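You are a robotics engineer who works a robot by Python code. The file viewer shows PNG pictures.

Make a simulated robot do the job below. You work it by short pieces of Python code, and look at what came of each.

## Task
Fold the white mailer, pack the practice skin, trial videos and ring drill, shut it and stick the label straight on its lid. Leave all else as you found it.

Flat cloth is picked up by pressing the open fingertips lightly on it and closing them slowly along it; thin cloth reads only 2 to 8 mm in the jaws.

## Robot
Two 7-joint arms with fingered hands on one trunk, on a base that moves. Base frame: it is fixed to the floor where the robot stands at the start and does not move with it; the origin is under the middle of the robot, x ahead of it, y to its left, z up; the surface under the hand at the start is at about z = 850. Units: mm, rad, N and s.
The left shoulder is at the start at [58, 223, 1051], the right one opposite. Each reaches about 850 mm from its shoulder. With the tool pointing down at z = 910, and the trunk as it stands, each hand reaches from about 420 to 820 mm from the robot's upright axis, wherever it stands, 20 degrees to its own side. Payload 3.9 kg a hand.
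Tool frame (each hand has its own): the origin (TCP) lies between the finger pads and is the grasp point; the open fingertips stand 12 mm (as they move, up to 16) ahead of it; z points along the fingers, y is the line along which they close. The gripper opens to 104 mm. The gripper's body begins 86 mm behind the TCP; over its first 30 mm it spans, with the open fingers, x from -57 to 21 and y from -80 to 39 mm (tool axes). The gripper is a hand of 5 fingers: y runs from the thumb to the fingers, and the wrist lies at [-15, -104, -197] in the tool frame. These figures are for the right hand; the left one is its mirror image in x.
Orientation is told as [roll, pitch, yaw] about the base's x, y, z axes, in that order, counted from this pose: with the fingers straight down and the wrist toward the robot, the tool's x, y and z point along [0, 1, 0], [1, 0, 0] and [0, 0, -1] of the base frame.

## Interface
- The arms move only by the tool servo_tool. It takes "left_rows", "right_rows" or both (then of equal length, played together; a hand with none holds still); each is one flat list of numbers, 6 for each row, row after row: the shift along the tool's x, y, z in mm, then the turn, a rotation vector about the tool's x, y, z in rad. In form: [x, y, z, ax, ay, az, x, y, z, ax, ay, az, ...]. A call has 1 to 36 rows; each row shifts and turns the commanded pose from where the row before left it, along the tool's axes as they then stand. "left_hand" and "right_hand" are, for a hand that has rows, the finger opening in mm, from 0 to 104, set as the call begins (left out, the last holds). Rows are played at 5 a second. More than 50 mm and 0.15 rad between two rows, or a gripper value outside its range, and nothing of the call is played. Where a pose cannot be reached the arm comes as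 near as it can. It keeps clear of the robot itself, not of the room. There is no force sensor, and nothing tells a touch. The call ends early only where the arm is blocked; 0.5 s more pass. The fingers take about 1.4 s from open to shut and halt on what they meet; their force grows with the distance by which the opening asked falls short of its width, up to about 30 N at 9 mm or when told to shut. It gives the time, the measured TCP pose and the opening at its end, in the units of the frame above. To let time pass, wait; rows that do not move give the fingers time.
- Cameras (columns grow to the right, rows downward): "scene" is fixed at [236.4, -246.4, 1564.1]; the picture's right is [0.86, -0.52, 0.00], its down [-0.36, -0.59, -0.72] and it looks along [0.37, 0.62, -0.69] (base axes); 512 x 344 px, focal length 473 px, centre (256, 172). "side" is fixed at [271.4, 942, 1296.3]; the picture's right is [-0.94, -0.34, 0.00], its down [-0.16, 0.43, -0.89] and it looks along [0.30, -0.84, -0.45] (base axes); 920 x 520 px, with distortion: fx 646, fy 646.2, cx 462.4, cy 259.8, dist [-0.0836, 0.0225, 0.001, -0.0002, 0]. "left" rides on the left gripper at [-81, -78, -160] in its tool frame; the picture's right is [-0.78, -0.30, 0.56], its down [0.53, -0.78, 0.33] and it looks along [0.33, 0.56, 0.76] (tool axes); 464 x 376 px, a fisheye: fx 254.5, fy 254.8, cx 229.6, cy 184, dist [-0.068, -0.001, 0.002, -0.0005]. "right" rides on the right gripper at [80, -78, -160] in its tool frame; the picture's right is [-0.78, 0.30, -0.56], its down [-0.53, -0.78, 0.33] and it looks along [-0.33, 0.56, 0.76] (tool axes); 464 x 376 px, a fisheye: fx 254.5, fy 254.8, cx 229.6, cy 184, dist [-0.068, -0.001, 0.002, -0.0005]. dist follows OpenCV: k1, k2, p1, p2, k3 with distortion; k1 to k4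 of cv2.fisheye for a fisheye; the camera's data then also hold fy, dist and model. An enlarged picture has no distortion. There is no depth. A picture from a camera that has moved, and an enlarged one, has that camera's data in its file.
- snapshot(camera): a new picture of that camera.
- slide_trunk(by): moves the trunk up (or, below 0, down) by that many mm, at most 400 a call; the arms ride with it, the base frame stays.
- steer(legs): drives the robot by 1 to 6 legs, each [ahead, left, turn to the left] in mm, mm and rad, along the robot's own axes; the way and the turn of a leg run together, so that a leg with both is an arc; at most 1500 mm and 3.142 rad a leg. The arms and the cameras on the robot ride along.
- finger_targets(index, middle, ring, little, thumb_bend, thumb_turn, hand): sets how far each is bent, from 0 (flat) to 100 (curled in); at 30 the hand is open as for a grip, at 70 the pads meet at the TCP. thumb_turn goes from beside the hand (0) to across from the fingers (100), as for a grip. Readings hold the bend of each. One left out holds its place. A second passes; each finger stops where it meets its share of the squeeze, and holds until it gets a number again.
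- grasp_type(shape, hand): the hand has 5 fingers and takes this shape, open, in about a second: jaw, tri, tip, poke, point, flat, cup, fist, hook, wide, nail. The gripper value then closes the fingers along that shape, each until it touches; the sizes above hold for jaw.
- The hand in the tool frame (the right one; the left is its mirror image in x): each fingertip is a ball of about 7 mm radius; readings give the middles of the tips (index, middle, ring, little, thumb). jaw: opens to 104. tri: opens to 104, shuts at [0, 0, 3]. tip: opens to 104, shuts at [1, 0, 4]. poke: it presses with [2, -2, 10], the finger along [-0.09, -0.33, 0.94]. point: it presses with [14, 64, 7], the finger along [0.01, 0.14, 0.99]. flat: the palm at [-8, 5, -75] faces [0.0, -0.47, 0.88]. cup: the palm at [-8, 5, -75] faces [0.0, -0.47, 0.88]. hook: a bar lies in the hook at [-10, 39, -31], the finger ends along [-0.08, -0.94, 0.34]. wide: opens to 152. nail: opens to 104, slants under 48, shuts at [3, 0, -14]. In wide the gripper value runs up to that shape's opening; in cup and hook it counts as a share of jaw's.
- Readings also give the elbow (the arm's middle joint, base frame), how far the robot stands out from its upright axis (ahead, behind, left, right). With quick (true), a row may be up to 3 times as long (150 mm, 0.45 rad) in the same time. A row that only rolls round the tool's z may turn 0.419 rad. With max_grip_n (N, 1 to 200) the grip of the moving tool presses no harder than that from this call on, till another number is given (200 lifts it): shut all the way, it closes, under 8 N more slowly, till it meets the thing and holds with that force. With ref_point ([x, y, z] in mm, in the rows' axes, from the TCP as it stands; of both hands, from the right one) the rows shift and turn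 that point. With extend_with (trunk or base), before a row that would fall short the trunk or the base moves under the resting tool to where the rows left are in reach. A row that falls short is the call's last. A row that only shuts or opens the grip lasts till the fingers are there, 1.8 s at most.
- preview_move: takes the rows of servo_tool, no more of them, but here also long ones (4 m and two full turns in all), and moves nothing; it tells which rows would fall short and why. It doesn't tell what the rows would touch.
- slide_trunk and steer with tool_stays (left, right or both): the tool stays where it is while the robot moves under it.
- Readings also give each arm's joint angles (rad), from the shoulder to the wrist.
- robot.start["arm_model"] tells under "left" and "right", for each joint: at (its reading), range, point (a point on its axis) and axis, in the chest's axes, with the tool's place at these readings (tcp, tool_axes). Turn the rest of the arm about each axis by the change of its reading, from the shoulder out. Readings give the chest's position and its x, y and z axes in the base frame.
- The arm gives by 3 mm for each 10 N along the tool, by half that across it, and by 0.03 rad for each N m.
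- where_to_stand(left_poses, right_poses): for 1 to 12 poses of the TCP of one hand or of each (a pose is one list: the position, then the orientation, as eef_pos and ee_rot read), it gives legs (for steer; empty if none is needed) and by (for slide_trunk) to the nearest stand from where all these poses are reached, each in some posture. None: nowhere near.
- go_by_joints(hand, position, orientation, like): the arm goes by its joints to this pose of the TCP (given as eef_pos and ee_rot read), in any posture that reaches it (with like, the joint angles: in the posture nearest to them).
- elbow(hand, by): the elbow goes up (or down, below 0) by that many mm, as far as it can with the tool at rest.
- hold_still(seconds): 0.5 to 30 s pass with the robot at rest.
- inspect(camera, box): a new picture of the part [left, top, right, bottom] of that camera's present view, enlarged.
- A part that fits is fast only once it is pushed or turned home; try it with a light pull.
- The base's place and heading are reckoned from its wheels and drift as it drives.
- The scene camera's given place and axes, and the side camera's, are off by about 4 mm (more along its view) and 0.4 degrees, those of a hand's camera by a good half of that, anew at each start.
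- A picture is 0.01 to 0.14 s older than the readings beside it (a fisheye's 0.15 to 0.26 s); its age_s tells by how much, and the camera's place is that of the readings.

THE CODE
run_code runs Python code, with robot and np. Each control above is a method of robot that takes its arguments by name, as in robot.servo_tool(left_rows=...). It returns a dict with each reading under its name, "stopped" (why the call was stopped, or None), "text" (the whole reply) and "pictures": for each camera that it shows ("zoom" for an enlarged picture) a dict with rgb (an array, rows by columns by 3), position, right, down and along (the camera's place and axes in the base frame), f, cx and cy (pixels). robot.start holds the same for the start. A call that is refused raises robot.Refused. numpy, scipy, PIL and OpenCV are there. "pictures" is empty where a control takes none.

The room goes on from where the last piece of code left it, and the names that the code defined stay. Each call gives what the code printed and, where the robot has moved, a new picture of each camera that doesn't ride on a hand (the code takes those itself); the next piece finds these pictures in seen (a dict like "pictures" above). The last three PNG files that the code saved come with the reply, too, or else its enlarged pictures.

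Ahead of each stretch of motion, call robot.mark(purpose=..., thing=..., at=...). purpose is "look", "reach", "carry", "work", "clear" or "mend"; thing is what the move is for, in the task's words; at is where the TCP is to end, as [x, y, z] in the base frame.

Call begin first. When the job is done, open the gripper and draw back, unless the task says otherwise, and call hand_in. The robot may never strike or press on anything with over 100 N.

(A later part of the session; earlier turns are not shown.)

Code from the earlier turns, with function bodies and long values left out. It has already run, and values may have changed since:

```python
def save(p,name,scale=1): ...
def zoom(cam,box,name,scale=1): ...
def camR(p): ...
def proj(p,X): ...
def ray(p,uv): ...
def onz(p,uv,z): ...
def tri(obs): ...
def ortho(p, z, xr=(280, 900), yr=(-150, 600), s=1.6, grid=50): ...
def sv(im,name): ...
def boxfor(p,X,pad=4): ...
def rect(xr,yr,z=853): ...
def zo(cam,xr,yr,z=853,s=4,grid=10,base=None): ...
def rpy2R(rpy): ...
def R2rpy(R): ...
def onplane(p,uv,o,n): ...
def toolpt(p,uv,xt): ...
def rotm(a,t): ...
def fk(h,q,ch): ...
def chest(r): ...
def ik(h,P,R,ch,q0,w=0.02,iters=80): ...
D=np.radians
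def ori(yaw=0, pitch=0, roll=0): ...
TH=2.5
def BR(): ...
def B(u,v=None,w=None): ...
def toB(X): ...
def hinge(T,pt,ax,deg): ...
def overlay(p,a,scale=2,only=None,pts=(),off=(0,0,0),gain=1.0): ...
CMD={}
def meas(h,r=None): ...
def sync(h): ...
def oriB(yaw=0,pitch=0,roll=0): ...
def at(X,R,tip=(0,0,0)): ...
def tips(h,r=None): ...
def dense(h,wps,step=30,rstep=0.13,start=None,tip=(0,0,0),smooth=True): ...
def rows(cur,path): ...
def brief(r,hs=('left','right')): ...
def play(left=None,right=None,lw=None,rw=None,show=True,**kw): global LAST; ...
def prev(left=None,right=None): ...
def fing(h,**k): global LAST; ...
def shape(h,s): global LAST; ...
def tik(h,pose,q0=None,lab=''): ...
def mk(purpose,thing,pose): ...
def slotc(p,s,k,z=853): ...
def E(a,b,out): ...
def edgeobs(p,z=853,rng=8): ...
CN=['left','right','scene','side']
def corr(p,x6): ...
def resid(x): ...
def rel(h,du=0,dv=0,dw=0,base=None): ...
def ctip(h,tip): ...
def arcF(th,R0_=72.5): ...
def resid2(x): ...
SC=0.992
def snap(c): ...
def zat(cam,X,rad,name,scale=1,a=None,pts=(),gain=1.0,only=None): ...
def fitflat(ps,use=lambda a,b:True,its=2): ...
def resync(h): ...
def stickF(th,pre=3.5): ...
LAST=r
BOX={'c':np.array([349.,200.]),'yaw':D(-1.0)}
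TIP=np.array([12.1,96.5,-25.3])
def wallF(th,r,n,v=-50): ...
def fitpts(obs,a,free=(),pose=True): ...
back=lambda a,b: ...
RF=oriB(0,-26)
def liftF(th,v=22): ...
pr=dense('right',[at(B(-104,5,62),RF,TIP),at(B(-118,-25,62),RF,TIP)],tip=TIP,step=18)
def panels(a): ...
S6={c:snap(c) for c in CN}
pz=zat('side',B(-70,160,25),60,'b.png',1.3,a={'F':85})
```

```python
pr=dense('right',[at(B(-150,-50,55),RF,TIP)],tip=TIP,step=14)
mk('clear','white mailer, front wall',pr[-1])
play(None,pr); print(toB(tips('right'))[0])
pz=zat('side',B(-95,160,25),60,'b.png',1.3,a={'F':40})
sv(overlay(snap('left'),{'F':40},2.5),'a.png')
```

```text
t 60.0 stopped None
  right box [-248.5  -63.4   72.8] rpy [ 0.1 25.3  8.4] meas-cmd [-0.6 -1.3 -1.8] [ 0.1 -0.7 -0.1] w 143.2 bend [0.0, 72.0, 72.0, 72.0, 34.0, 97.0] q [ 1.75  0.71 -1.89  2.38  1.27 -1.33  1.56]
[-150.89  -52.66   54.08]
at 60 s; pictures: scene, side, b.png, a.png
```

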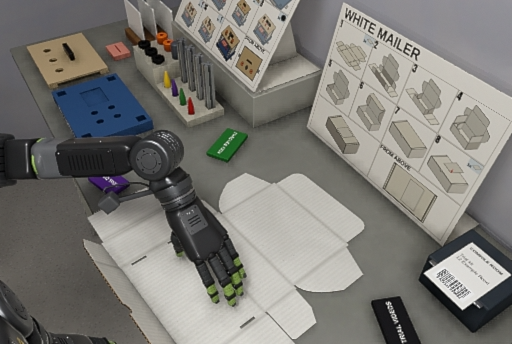

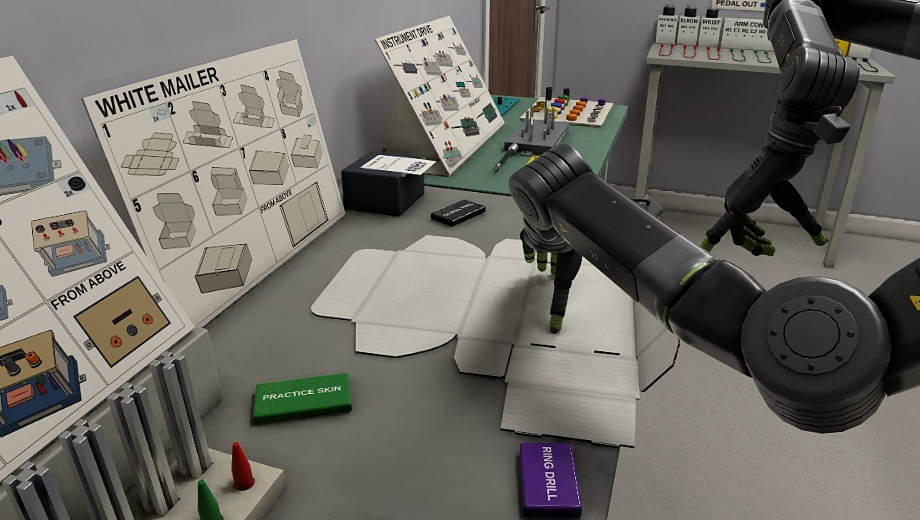

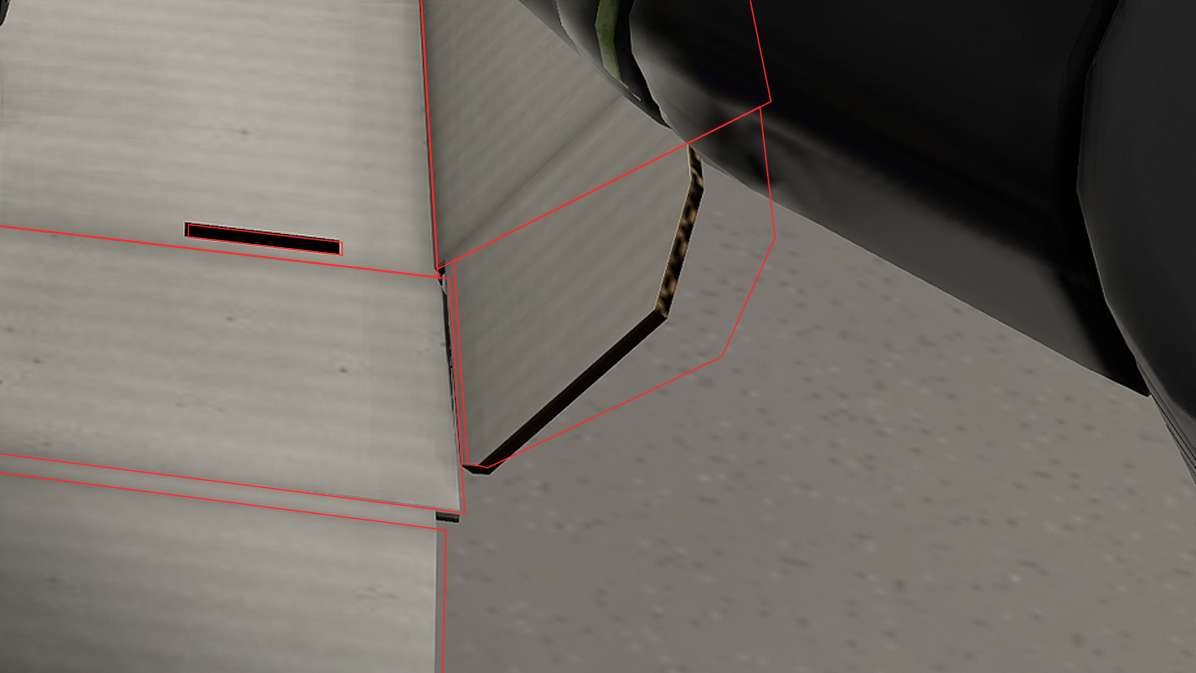

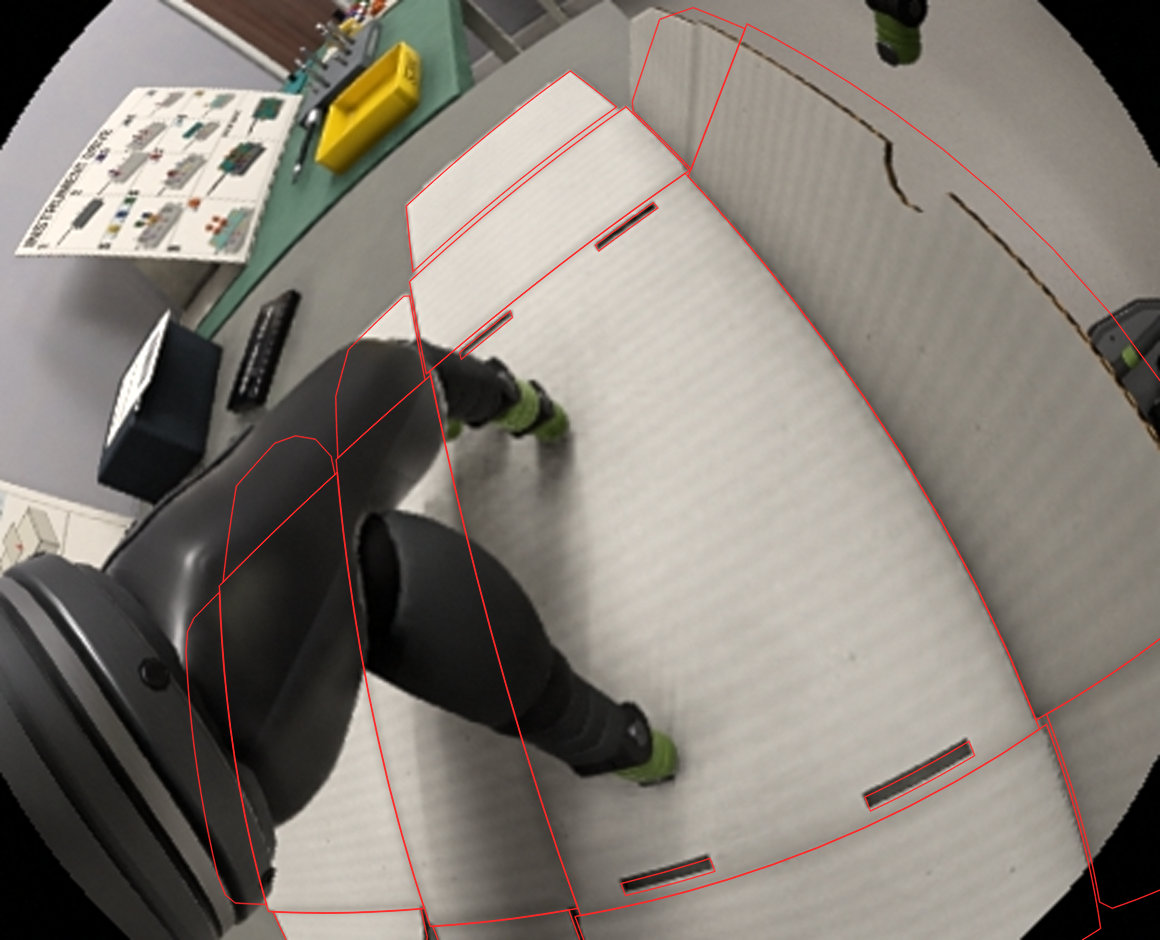

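```python
resync('right')
def wallF(th,r,n,v=22):
    t=D(th); return np.array([-70.7-r*np.cos(t)-n*np.sin(t),v,2.5+r*np.sin(t)-n*np.cos(t)])
RF=oriB(0,-26); RF2=oriB(0,-35)
pr=dense('right',[at(B(wallF(50,68,12,15)),RF,TIP),at(B(wallF(56,65,9)),RF,TIP)],tip=TIP,step=22)
pr+=[at(B(wallF(t,r,n)),oriB(0,p),TIP) for t,r,n,p in [(72,65,8,-26),(94,65,8,-26),(116,65,8,-28),(137,64,7,-31),(155,63,6,-34),(168,62,5,-36),(178,62,4,-36)]]
pr+=[pr[-1]]*8
prev(None,pr)
mk('work','white mailer, front wall',pr[-1])
play(None,pr); print(toB(tips('right'))[0],LAST['right_fingertips'][0]); brief(LAST,['left'])
S6={c:snap(c) for c in CN}; fitflat([S6[c] for c in ('left','scene')],use=back,its=3)
pz=zat('side',B(-40,160,10),60,'b.png',1.3,a={'F':170})
sv(overlay(S6['left'],{'F':170},2.5),'a.png')
```

```text
right aim offset [-0.4  0.4 -2.1] [0.5 0.5 0.9]
every row is in reach
right fingertips at the last pose, as now bent (base frame): [[364.0, 214.0, 862.0], [278.0, 179.0, 895.0], [282.0, 164.0, 898.0], [292.0, 151.0, 906.0], [225.0, 183.0, 930.0]]
t 64.4 stopped None
  right box [-97.9  13.1  62.8] rpy [ 1.7 28.3  9.2] meas-cmd [ 3.9  3.2 17.9] [ 2.6 -7.4 -0.1] w 149.7 bend [0.0, 72.0, 72.0, 72.0, 34.0, 97.0] q [ 1.65  0.35 -1.8   1.68  1.46 -1.27  1.21]
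[ 6.11 26.86 42.07] [13.2, 101.6, -30.8]
t 64.4 stopped None
  left box [27.  14.8 10.2] rpy [  0.6   0.5 -81.4] meas-cmd [ 2.4 -0.9  7.7] [-0.4 -0.7  0.2] w 103.6 bend [30.0, 16.0, 16.0, 17.0, 33.0, 100.0] q [ 1.02  0.24 -0.92  1.16  1.29 -1.26 -0.79]
box [388.52 200.06] 5.47 n 41 med 0.14
at 64 s; pictures: scene, side, b.png, a.png
```

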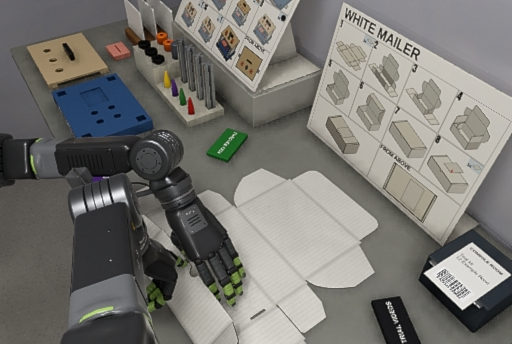

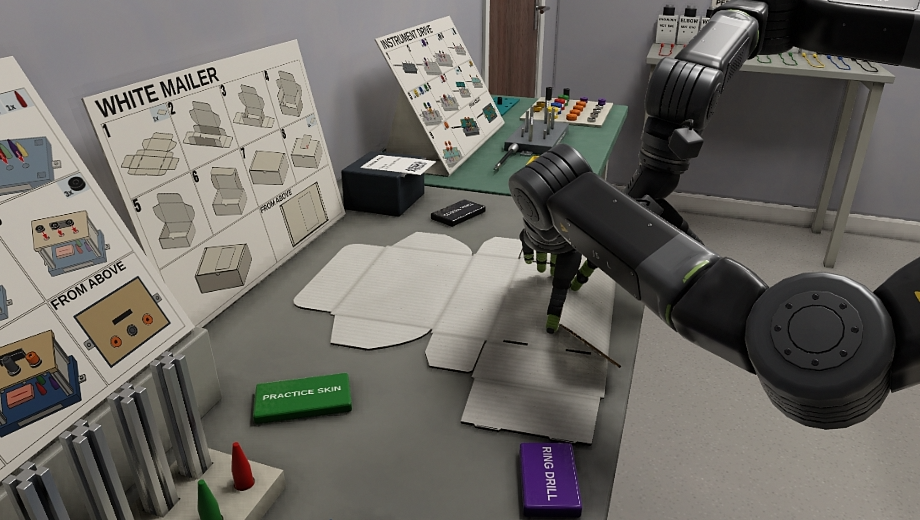

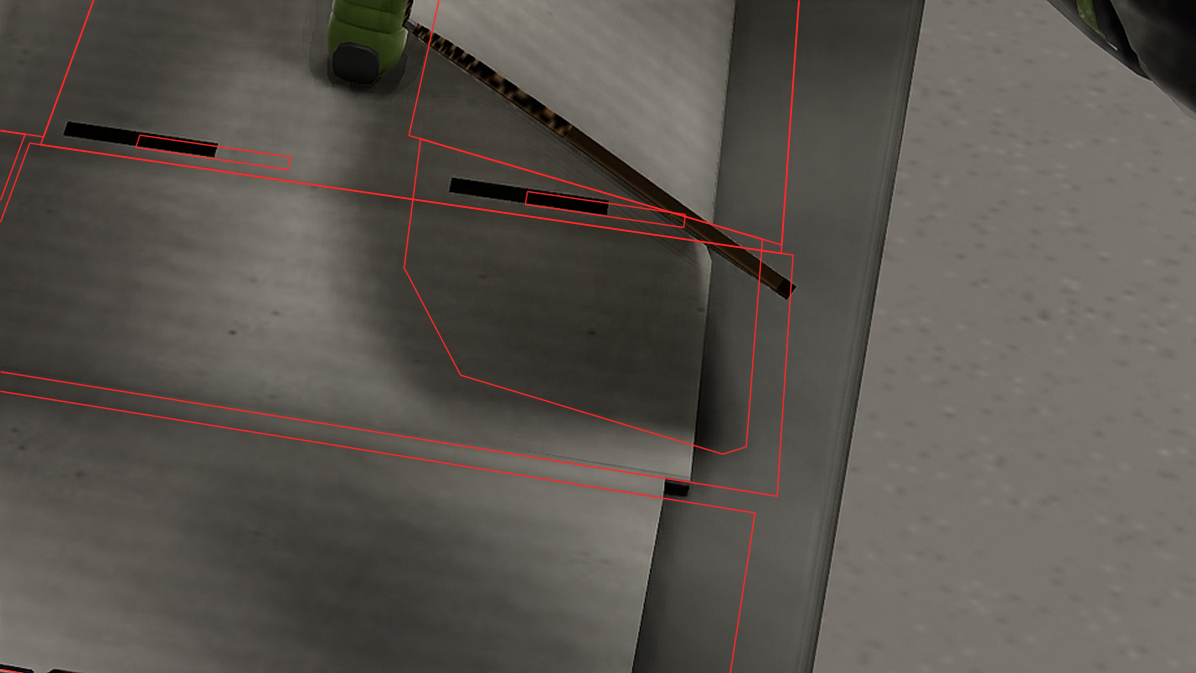

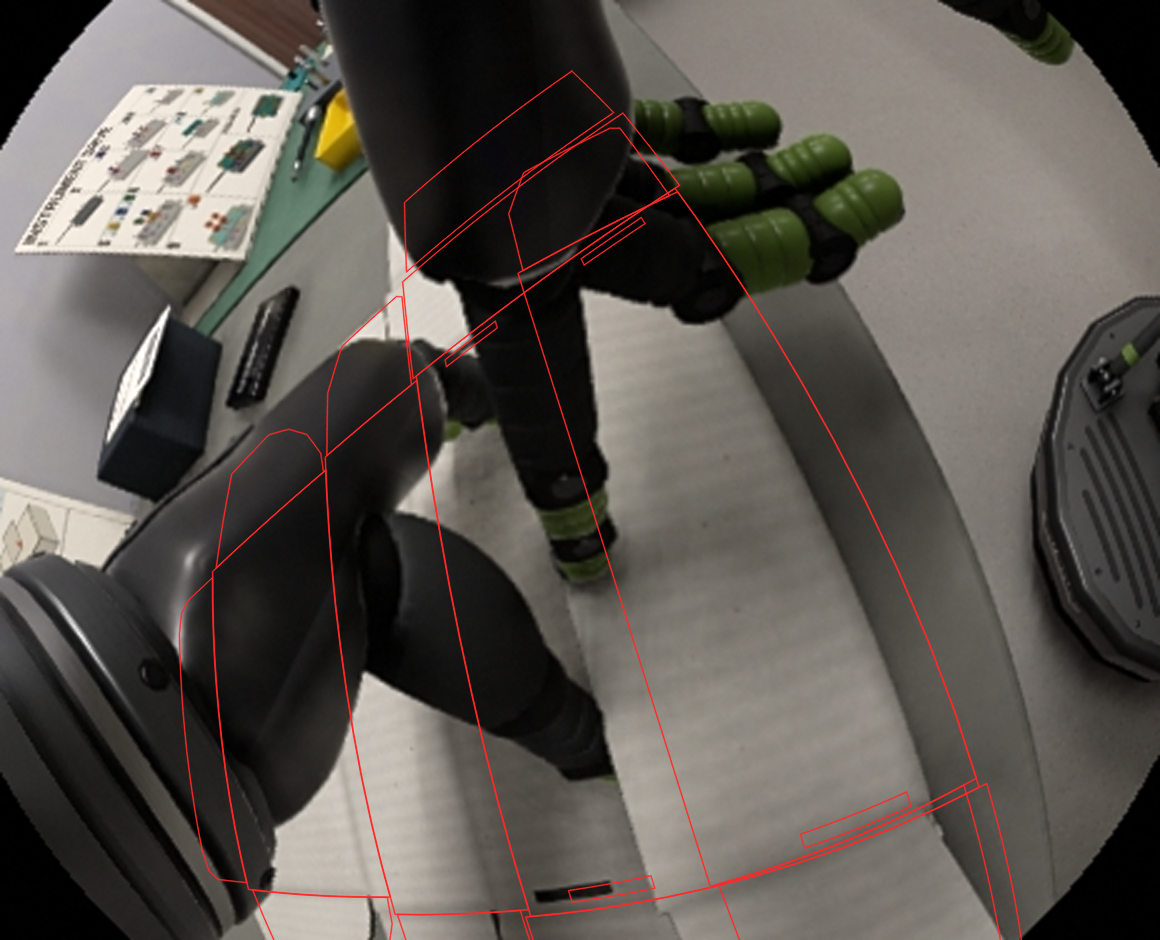

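```python
BOX['c']=B(14,0,0)[:2]
fitflat([S6[c] for c in ('side','scene')],use=back,its=3); fitflat([S6[c] for c in ('left','scene','side')],use=back,its=3)
print(toB(tips('left')),toB(tips('right'))[0])
A=fitpts([(pz,np.array((410,28))/1.3,'F',2),(pz,np.array((566,137))/1.3,'eFL',3),(S6['left'],np.array((660,910))/2.5,'F',2)],{'F':150},free=['F','eFL'],pose=False)
zat('side',tips('left')[4]+[-10,0,15],35,'b.png',1.3,a=A)
zat('scene',tips('right')[0],50,'a.png',2,a=A)
```

```text
box [402.35 201.2 ] 5.44 n 174 med 0.34
box [402.33 201.18] 5.44 n 186 med 0.36
[[ -2.16 -48.1    8.27]
 [ 13.4  -69.41  11.76]
 [ 33.09 -64.67  18.7 ]
 [ 49.01 -51.52  35.59]
 [  0.18  69.6    9.31]] [-23.    23.15  42.07]
box [402.3 201.2] 5.44 {'F': np.float64(146.8), 'eFL': np.float64(-29.2)} [3.2 1.7 2.9]
at 64 s; pictures: b.png, a.png
```

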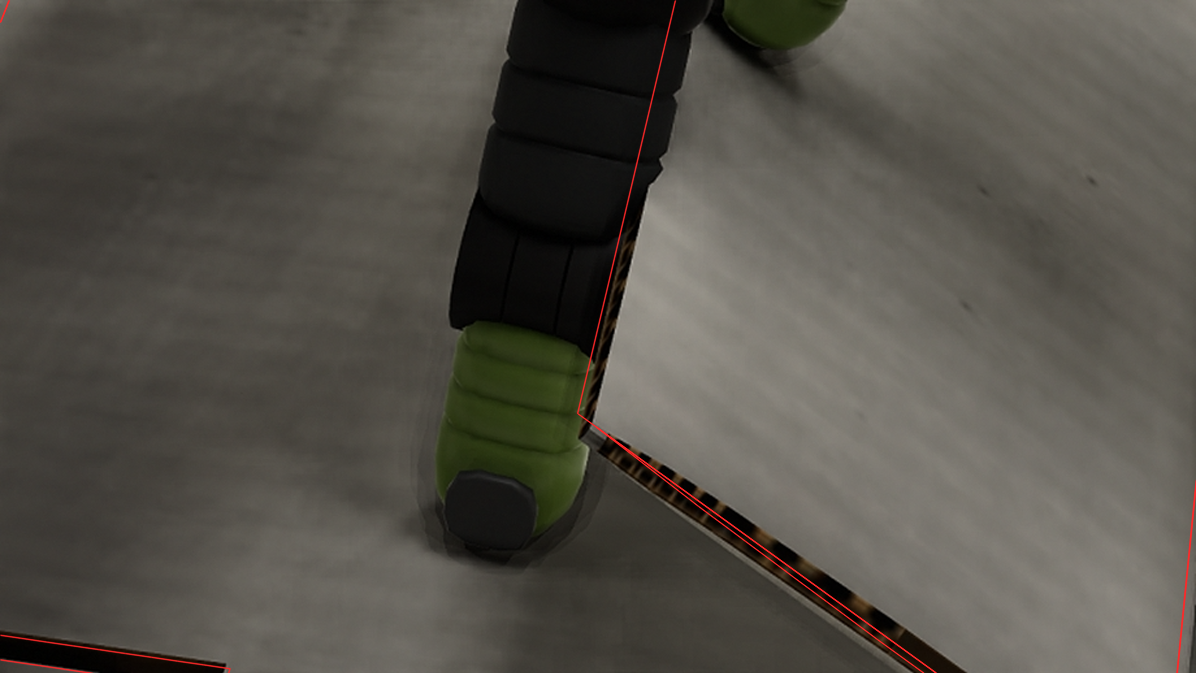

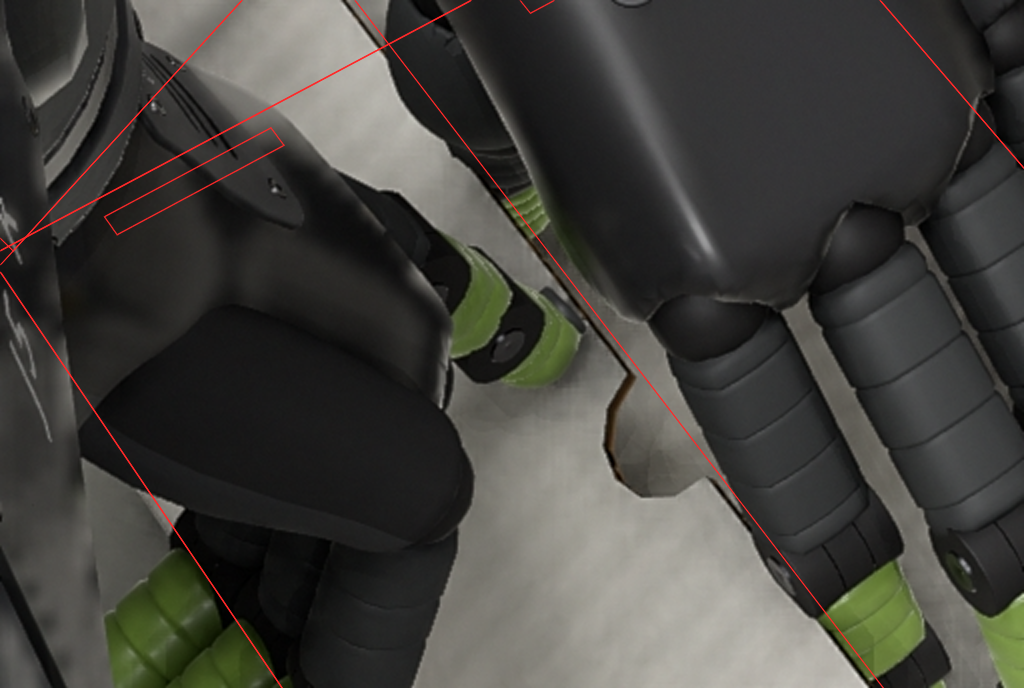

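```python
print(ctip('right',TIP))
RF=oriB(0,-28)
pr=[at(B(-32,22,28),oriB(2,-35),TIP),at(B(-28,22,45),oriB(1,-33),TIP)]+[at(B(wallF(t,63,9)),RF,TIP) for t in (125,105,85,65,48)]
mk('clear','white mailer, front wall',pr[-1])
play(None,pr); print(toB(tips('right'))[0],LAST['right_fingertips'][0])
S6={c:snap(c) for c in CN}; fitflat([S6[c] for c in ('left','scene')],use=back,its=3)
pz=zat('side',B(-85,160,25),60,'b.png',1.3,a={'F':60})
sv(overlay(S6['left'],{'F':60},2.5),'a.png')
```

```text
[-37.73  17.54   8.66]
t 66.4 stopped None
  right box [-216.6   10.5   68.3] rpy [ 0.2 27.3  5.5] meas-cmd [0.  0.6 2. ] [ 0.2 -0.7 -0. ] w 142.5 bend [0.0, 72.0, 72.0, 72.0, 34.0, 97.0] q [ 1.68  0.39 -1.82  2.04  1.37 -1.34  1.59]
[-121.12   22.52   44.87] [12.0, 95.6, -23.0]
box [402.34 201.55] 5.44 n 153 med 0.24
at 66 s; pictures: scene, side, b.png, a.png
```

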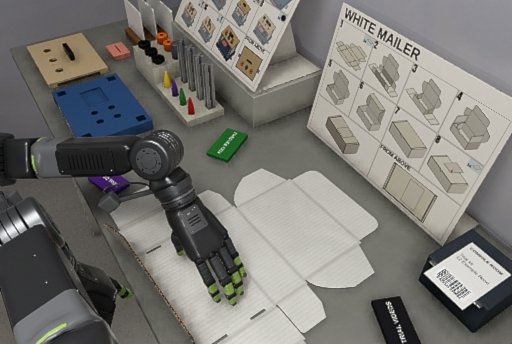

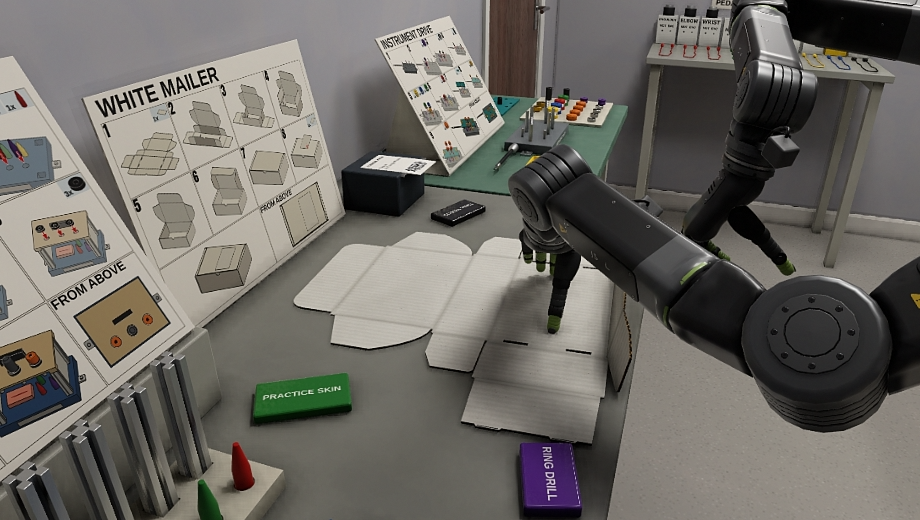

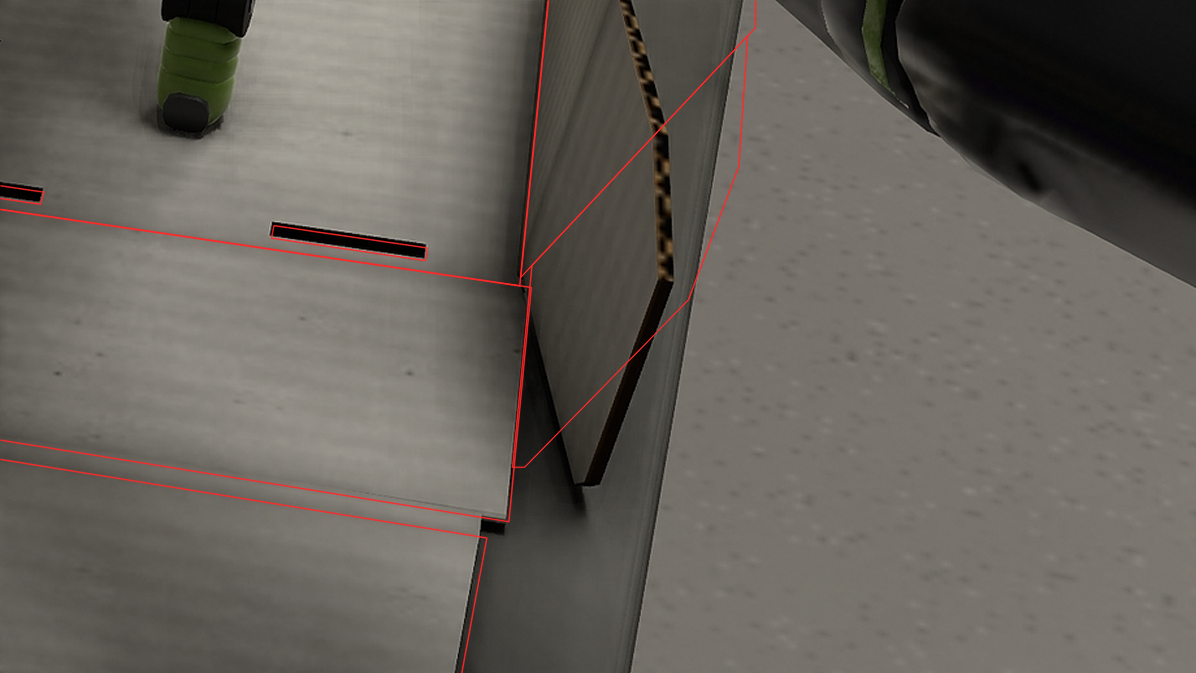

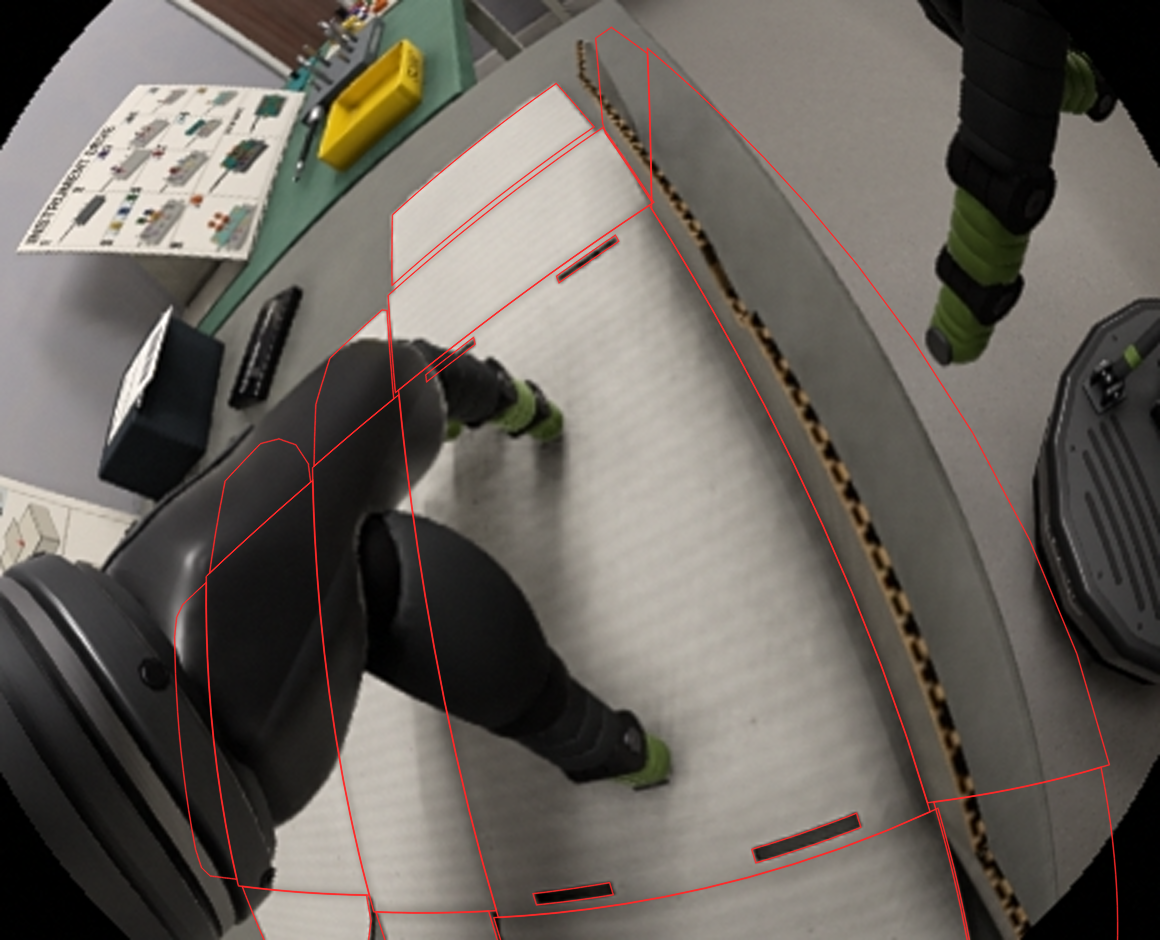

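```python
A=fitpts([(pz,np.array((660,279))/1.3,'eFL',3),(pz,np.array((574,484))/1.3,'eFL',1),(pz,np.array((654,135))/1.3,'eFL',4),(S6['left'],np.array((580,42))/2.5,'eFR',3),(S6['left'],np.array((595,95))/2.5,'F',1)],{'F':85},free=['F','eFL','eFR'],pose=False)
zat('side',B(-78,165,5),25,'a.png',1.3)
zat('left',B(-75,-140,35),55,'b.png',2,a=None)
zat('right',B(-75,-140,35),60,'c.png',2,a=None)
```

```text
box [402.3 201.6] 5.44 {'F': np.float64(79.5), 'eFL': np.float64(-10.7), 'eFR': np.float64(-9.5)} [ 1.2  0.7  2.6  1.1 11.6]
at 66 s; pictures: a.png, b.png, c.png
```

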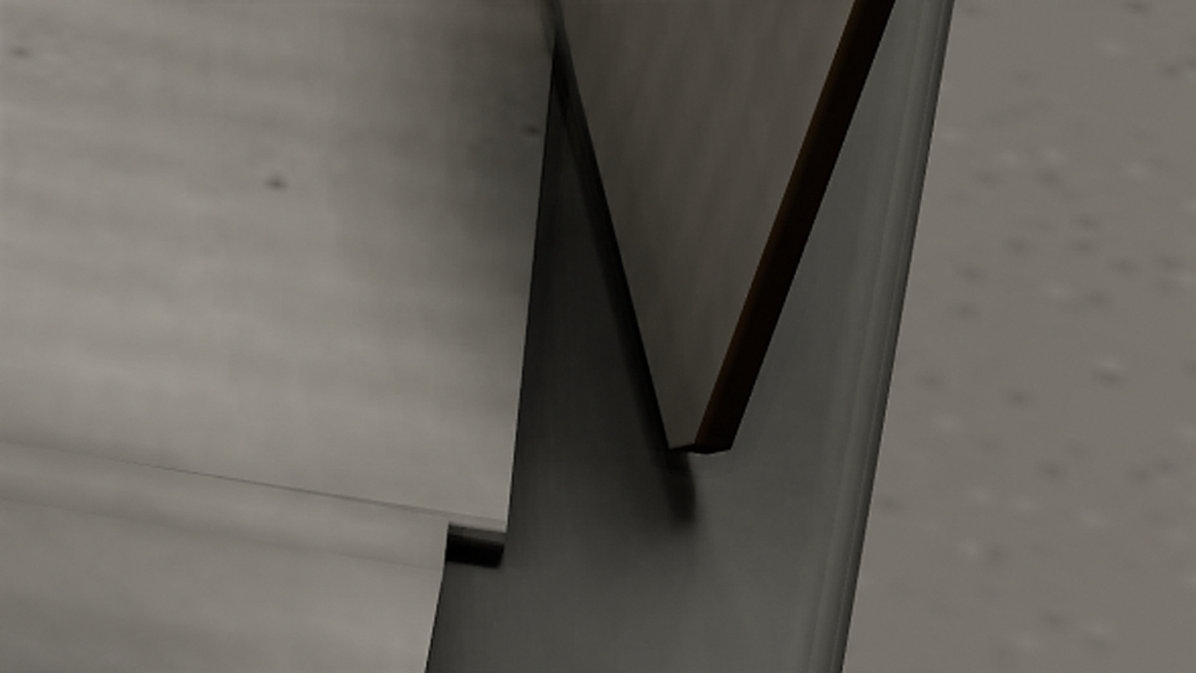

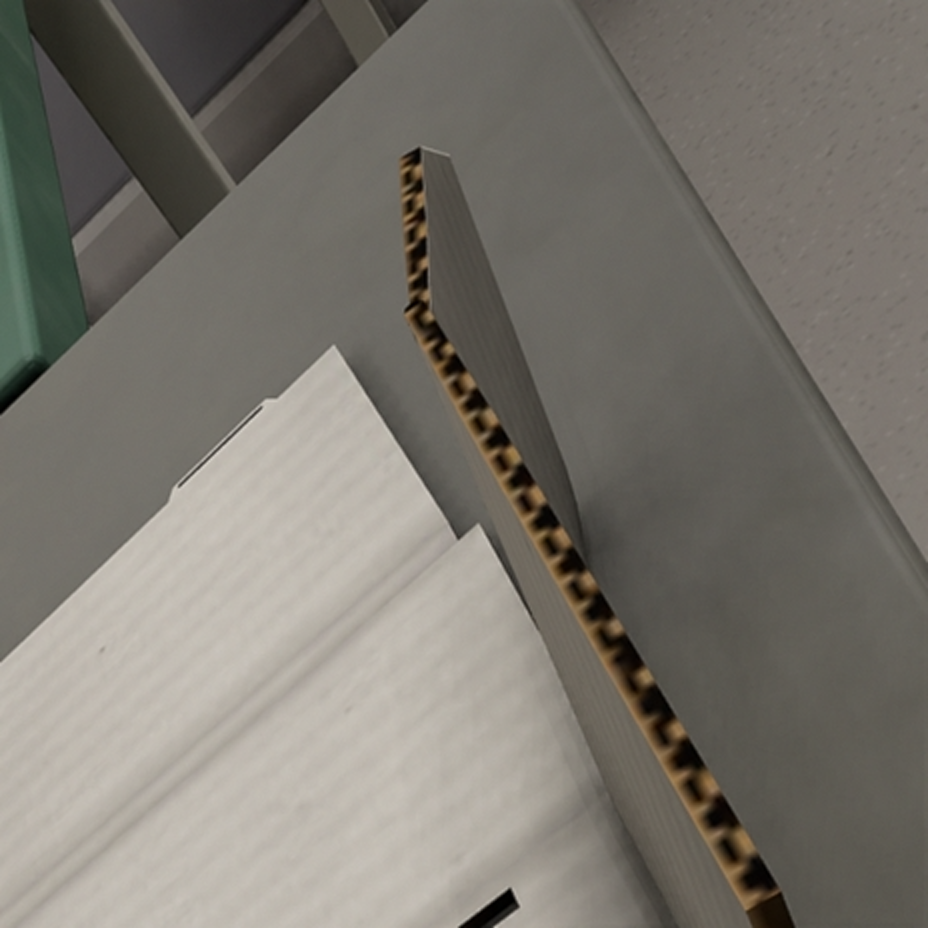

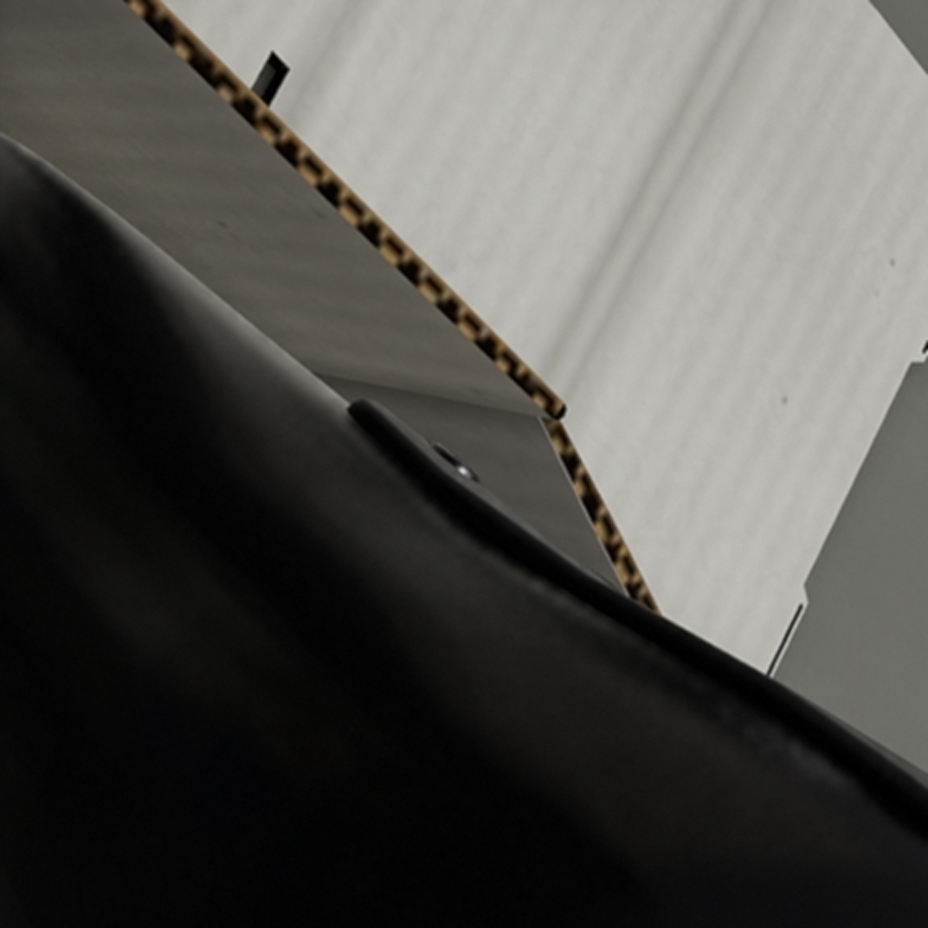

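```python
def tik2(h,pose,dx=0,dz=0,lab=''):
    c=chest(LAST); ch=(c[0]+[dx,0,dz],c[1]); q,ep,er,mg,pts=ik(h,pose[0],pose[1],ch,LAST[h+'_joint angles'])
    print(lab,h,'ok' if ep<2 and er<.02 else 'NO %.0f'%ep,'%.2f'%mg,q,'el',pts[3].round(0),'wr',pts[5].round(0))
FT=np.array([-12.1,96,-25])
b0=dict(BOX); BOX={'c':np.array([380.,200.]),'yaw':D(5.4)}
for dx in (80,110):
    print('dx',dx)
    tik2('right',(B(-78,75,45),oriB(0)),dx,lab='pinch')
    tik2('right',(B(-78,75,130),oriB(0)),dx,lab='lift')
    tik2('right',(B(-74,75,10),oriB(0)),dx,lab='hold')
    for y,p in [(-90,10),(-85,5)]:
        tik2('left',at(B(115,175,12),oriB(y,p),FT),dx,lab='under')
        tik2('left',at(B(120,100,25),oriB(y,p),FT),dx,lab='in')
        tik2('left',at(B(25,100,48),oriB(y,p),FT),dx,lab='143')
BOX=b0
```

```text
dx 80
pinch right ok 0.43 [ 1.52  0.13 -1.84  2.05  0.75 -1.57  1.92] el [ 283.  -39. 1158.] wr [ 193.  243. 1093.]
lift right ok 0.42 [ 1.84  0.12 -1.81  2.1   1.06 -1.48  1.96] el [ 276.  -35. 1265.] wr [ 193.  243. 1178.]
hold right ok 0.41 [ 1.35  0.15 -1.8   1.99  0.61 -1.6   1.83] el [ 273.  -47. 1105.] wr [ 197.  243. 1058.]
under left ok 0.61 [ 0.95  0.63 -0.8   0.86  1.79 -1.4  -1.54] el [ 183.  613. 1037.] wr [484. 614. 997.]
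in left ok 0.69 [ 0.97  0.55 -0.83  0.96  1.74 -1.32 -1.38] el [ 197.  589. 1032.] wr [ 496.  540. 1010.]
143 left ok 0.81 [ 0.76  0.81 -0.8   1.54  1.74 -1.2  -1.1 ] el [ 126.  659. 1025.] wr [ 401.  531. 1033.]
under left ok 0.70 [ 0.92  0.72 -0.84  1.06  1.74 -1.3  -1.33] el [ 166.  635. 1040.] wr [ 466.  601. 1017.]
in left ok 0.76 [ 0.96  0.62 -0.89  1.13  1.67 -1.24 -1.17] el [ 186.  609. 1037.] wr [ 478.  527. 1030.]
143 left ok 0.86 [ 0.8   0.87 -0.86  1.66  1.65 -1.15 -0.9 ] el [ 122.  671. 1040.] wr [ 383.  518. 1053.]
dx 110
pinch right ok 0.39 [ 1.55  0.09 -1.88  2.12  0.77 -1.61  2.03] el [ 315.  -25. 1167.] wr [ 193.  243. 1093.]
lift right ok 0.34 [ 1.89  0.07 -1.83  2.17  1.09 -1.5   2.07] el [ 303.  -21. 1278.] wr [ 193.  243. 1177.]
hold right ok 0.36 [ 1.37  0.12 -1.85  2.06  0.62 -1.65  1.94] el [ 305.  -35. 1111.] wr [ 197.  243. 1058.]
under left ok 0.65 [ 0.85  0.73 -0.78  1.07  1.82 -1.35 -1.46] el [ 183.  639. 1029.] wr [484. 614. 997.]
in left ok 0.73 [ 0.89  0.64 -0.83  1.15  1.75 -1.28 -1.3 ] el [ 202.  615. 1024.] wr [ 496.  540. 1010.]
143 left ok 0.84 [ 0.68  0.88 -0.77  1.67  1.73 -1.16 -1.06] el [ 134.  673. 1025.] wr [ 401.  531. 1033.]
under left ok 0.74 [ 0.83  0.81 -0.81  1.24  1.74 -1.27 -1.27] el [ 169.  657. 1036.] wr [ 466.  601. 1017.]
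in left ok 0.80 [ 0.89  0.71 -0.88  1.31  1.66 -1.21 -1.09] el [ 194.  632. 1033.] wr [ 478.  527. 1030.]
143 left ok 0.73 [ 0.72  0.93 -0.84  1.78  1.63 -1.11 -0.85] el [ 131.  685. 1041.] wr [ 383.  518. 1053.]
at 66 s; pictures: none, as the robot has not moved
```

```python
print('post',tri([(S6['scene'],(208,64)),(S6['side'],(163,362))]),'cone',tri([(S6['scene'],(190,97)),(S6['side'],(236,443))]))
RL1=oriB(-87,3)
upl=(CMD['left'][0]+[0,0,22],CMD['left'][1])
pl=dense('left',[upl+(11,),(B(5,150,70),oriB(-88,1)),(B(10,300,65),RL1)],step=40)
pr=dense('right',[(B(-200,20,110),oriB(0,-18)),(B(-140,55,118),oriB(0,-4)),(B(-84,75,100),oriB(0))],step=22)
print(len(pl),len(pr)); prev(pl,pr)
mk('reach','white mailer, front wall',pr[-1])
play(pl,pr,rw=50)
shape('left','flat')
r=robot.steer(legs=[[80,0,0]],tool_stays='right'); LAST=r; print(r['stopped'],r['robot x, y, heading'],r['chest position'])
CMD['left']=(CMD['left'][0]+[80,0,0],CMD['left'][1]); resync('left'); resync('right'); brief(r); print(r['left_fingertips'],r['right_fingertips'])
S7={c:snap(c) for c in CN}
for c in CN: 
    try: fitflat([S7[c]],use=back,its=2)
    except Exception as e: print(c,e)
sv(overlay(S7['right'],{'F':81,'eFL':-11,'eFR':-10},2.5),'a.png'); sv(overlay(S7['left'],{'F':81,'eFL':-11,'eFR':-10},2.5),'b.png')
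```

```text
post (array([639.97, 630.39, 986.96]), [0.3, 0.3]) cone (array([585.33, 626.98, 916.63]), [0.6, 0.6])
10 10
every row is in reach
left fingertips at the last pose, as now bent (base frame): [[387.0, 441.0, 916.0], [406.0, 421.0, 921.0], [424.0, 428.0, 927.0], [439.0, 444.0, 944.0], [376.0, 560.0, 911.0]]
right fingertips at the last pose, as now bent (base frame): [[406.0, 289.0, 977.0], [316.0, 258.0, 953.0], [317.0, 242.0, 956.0], [320.0, 228.0, 967.0], [253.0, 263.0, 950.0]]
t 69.6 stopped None
  left box [  9.1 300.   63.5] rpy [  0.   -3.  -81.1] meas-cmd [-0.9  0.  -1.5] [0.  0.  0.4] w 98.9 bend [32.0, 16.0, 16.0, 17.0, 33.0, 98.0] q [ 0.95  0.77 -0.65  1.23  1.64 -1.52 -1.18]
  right box [-82.9  75.  102.5] rpy [-0.2 -0.5  5.4] meas-cmd [ 1.1 -0.   2.5] [-0.2 -0.5 -0. ] w 49.5 bend [50.0, 51.0, 51.0, 51.0, 52.0, 100.0] q [ 1.76  0.16 -1.86  1.82  0.98 -1.32  1.71]
left [2.0, 2.0, 2.0, 3.0, 33.0, 14.0] [[-10.8, 92.5, -21.3], [11.0, 103.7, -17.6], [32.2, 95.8, -21.7], [53.2, 72.8, -33.5], [-45.5, 53.4, -45.3]] None
None [-64.7, 210.4, -0.001] [-82.3, 210.4, 1190.5]
left aim offset [-1.6 -0.6 -0.4] [0.5 0.6 0.4]
right aim offset [-0.4  0.   3.5] [0.3 0.2 0.6]
t 72.8 stopped None
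  left box [ 87.1 292.6  65.4] rpy [  0.1  -3.  -81.2] meas-cmd [-0.9  0.6  0.8] [-0.  -0.1  0.4] w 0.0 bend [0.0, 0.0, 1.0, 3.0, 70.0, 0.0] q [ 0.95  0.77 -0.65  1.23  1.64 -1.52 -1.18]
  right box [-85.4  75.8 102.6] rpy [-0.2 -0.6  5.4] meas-cmd [-1.1  0.7 -0.9] [-0.1 -0.6 -0. ] w 49.5 bend [50.0, 51.0, 51.0, 51.0, 52.0, 100.0] q [ 1.77  0.13 -1.85  2.06  0.97 -1.47  1.94]
[[-11.8, 96.5, -23.6], [10.9, 107.3, -19.1], [32.9, 96.9, -23.9], [53.2, 72.8, -33.5], [-40.8, 56.8, -47.3]] [[5.8, 32.2, 4.9], [-11.3, 31.5, 4.0], [-28.3, 33.1, 0.2], [-43.2, 34.2, -11.9], [-0.2, -32.0, 2.6]]
box [401.02 203.61] 5.37 n 103 med 1.05
box [403.75 203.39] 5.74 n 79 med 0.31
box [401.88 201.37] 5.45 n 98 med 0.15
box [401.82 200.37] 5.46 n 91 med 0.38
at 73 s; pictures: scene, side, a.png, b.png
```

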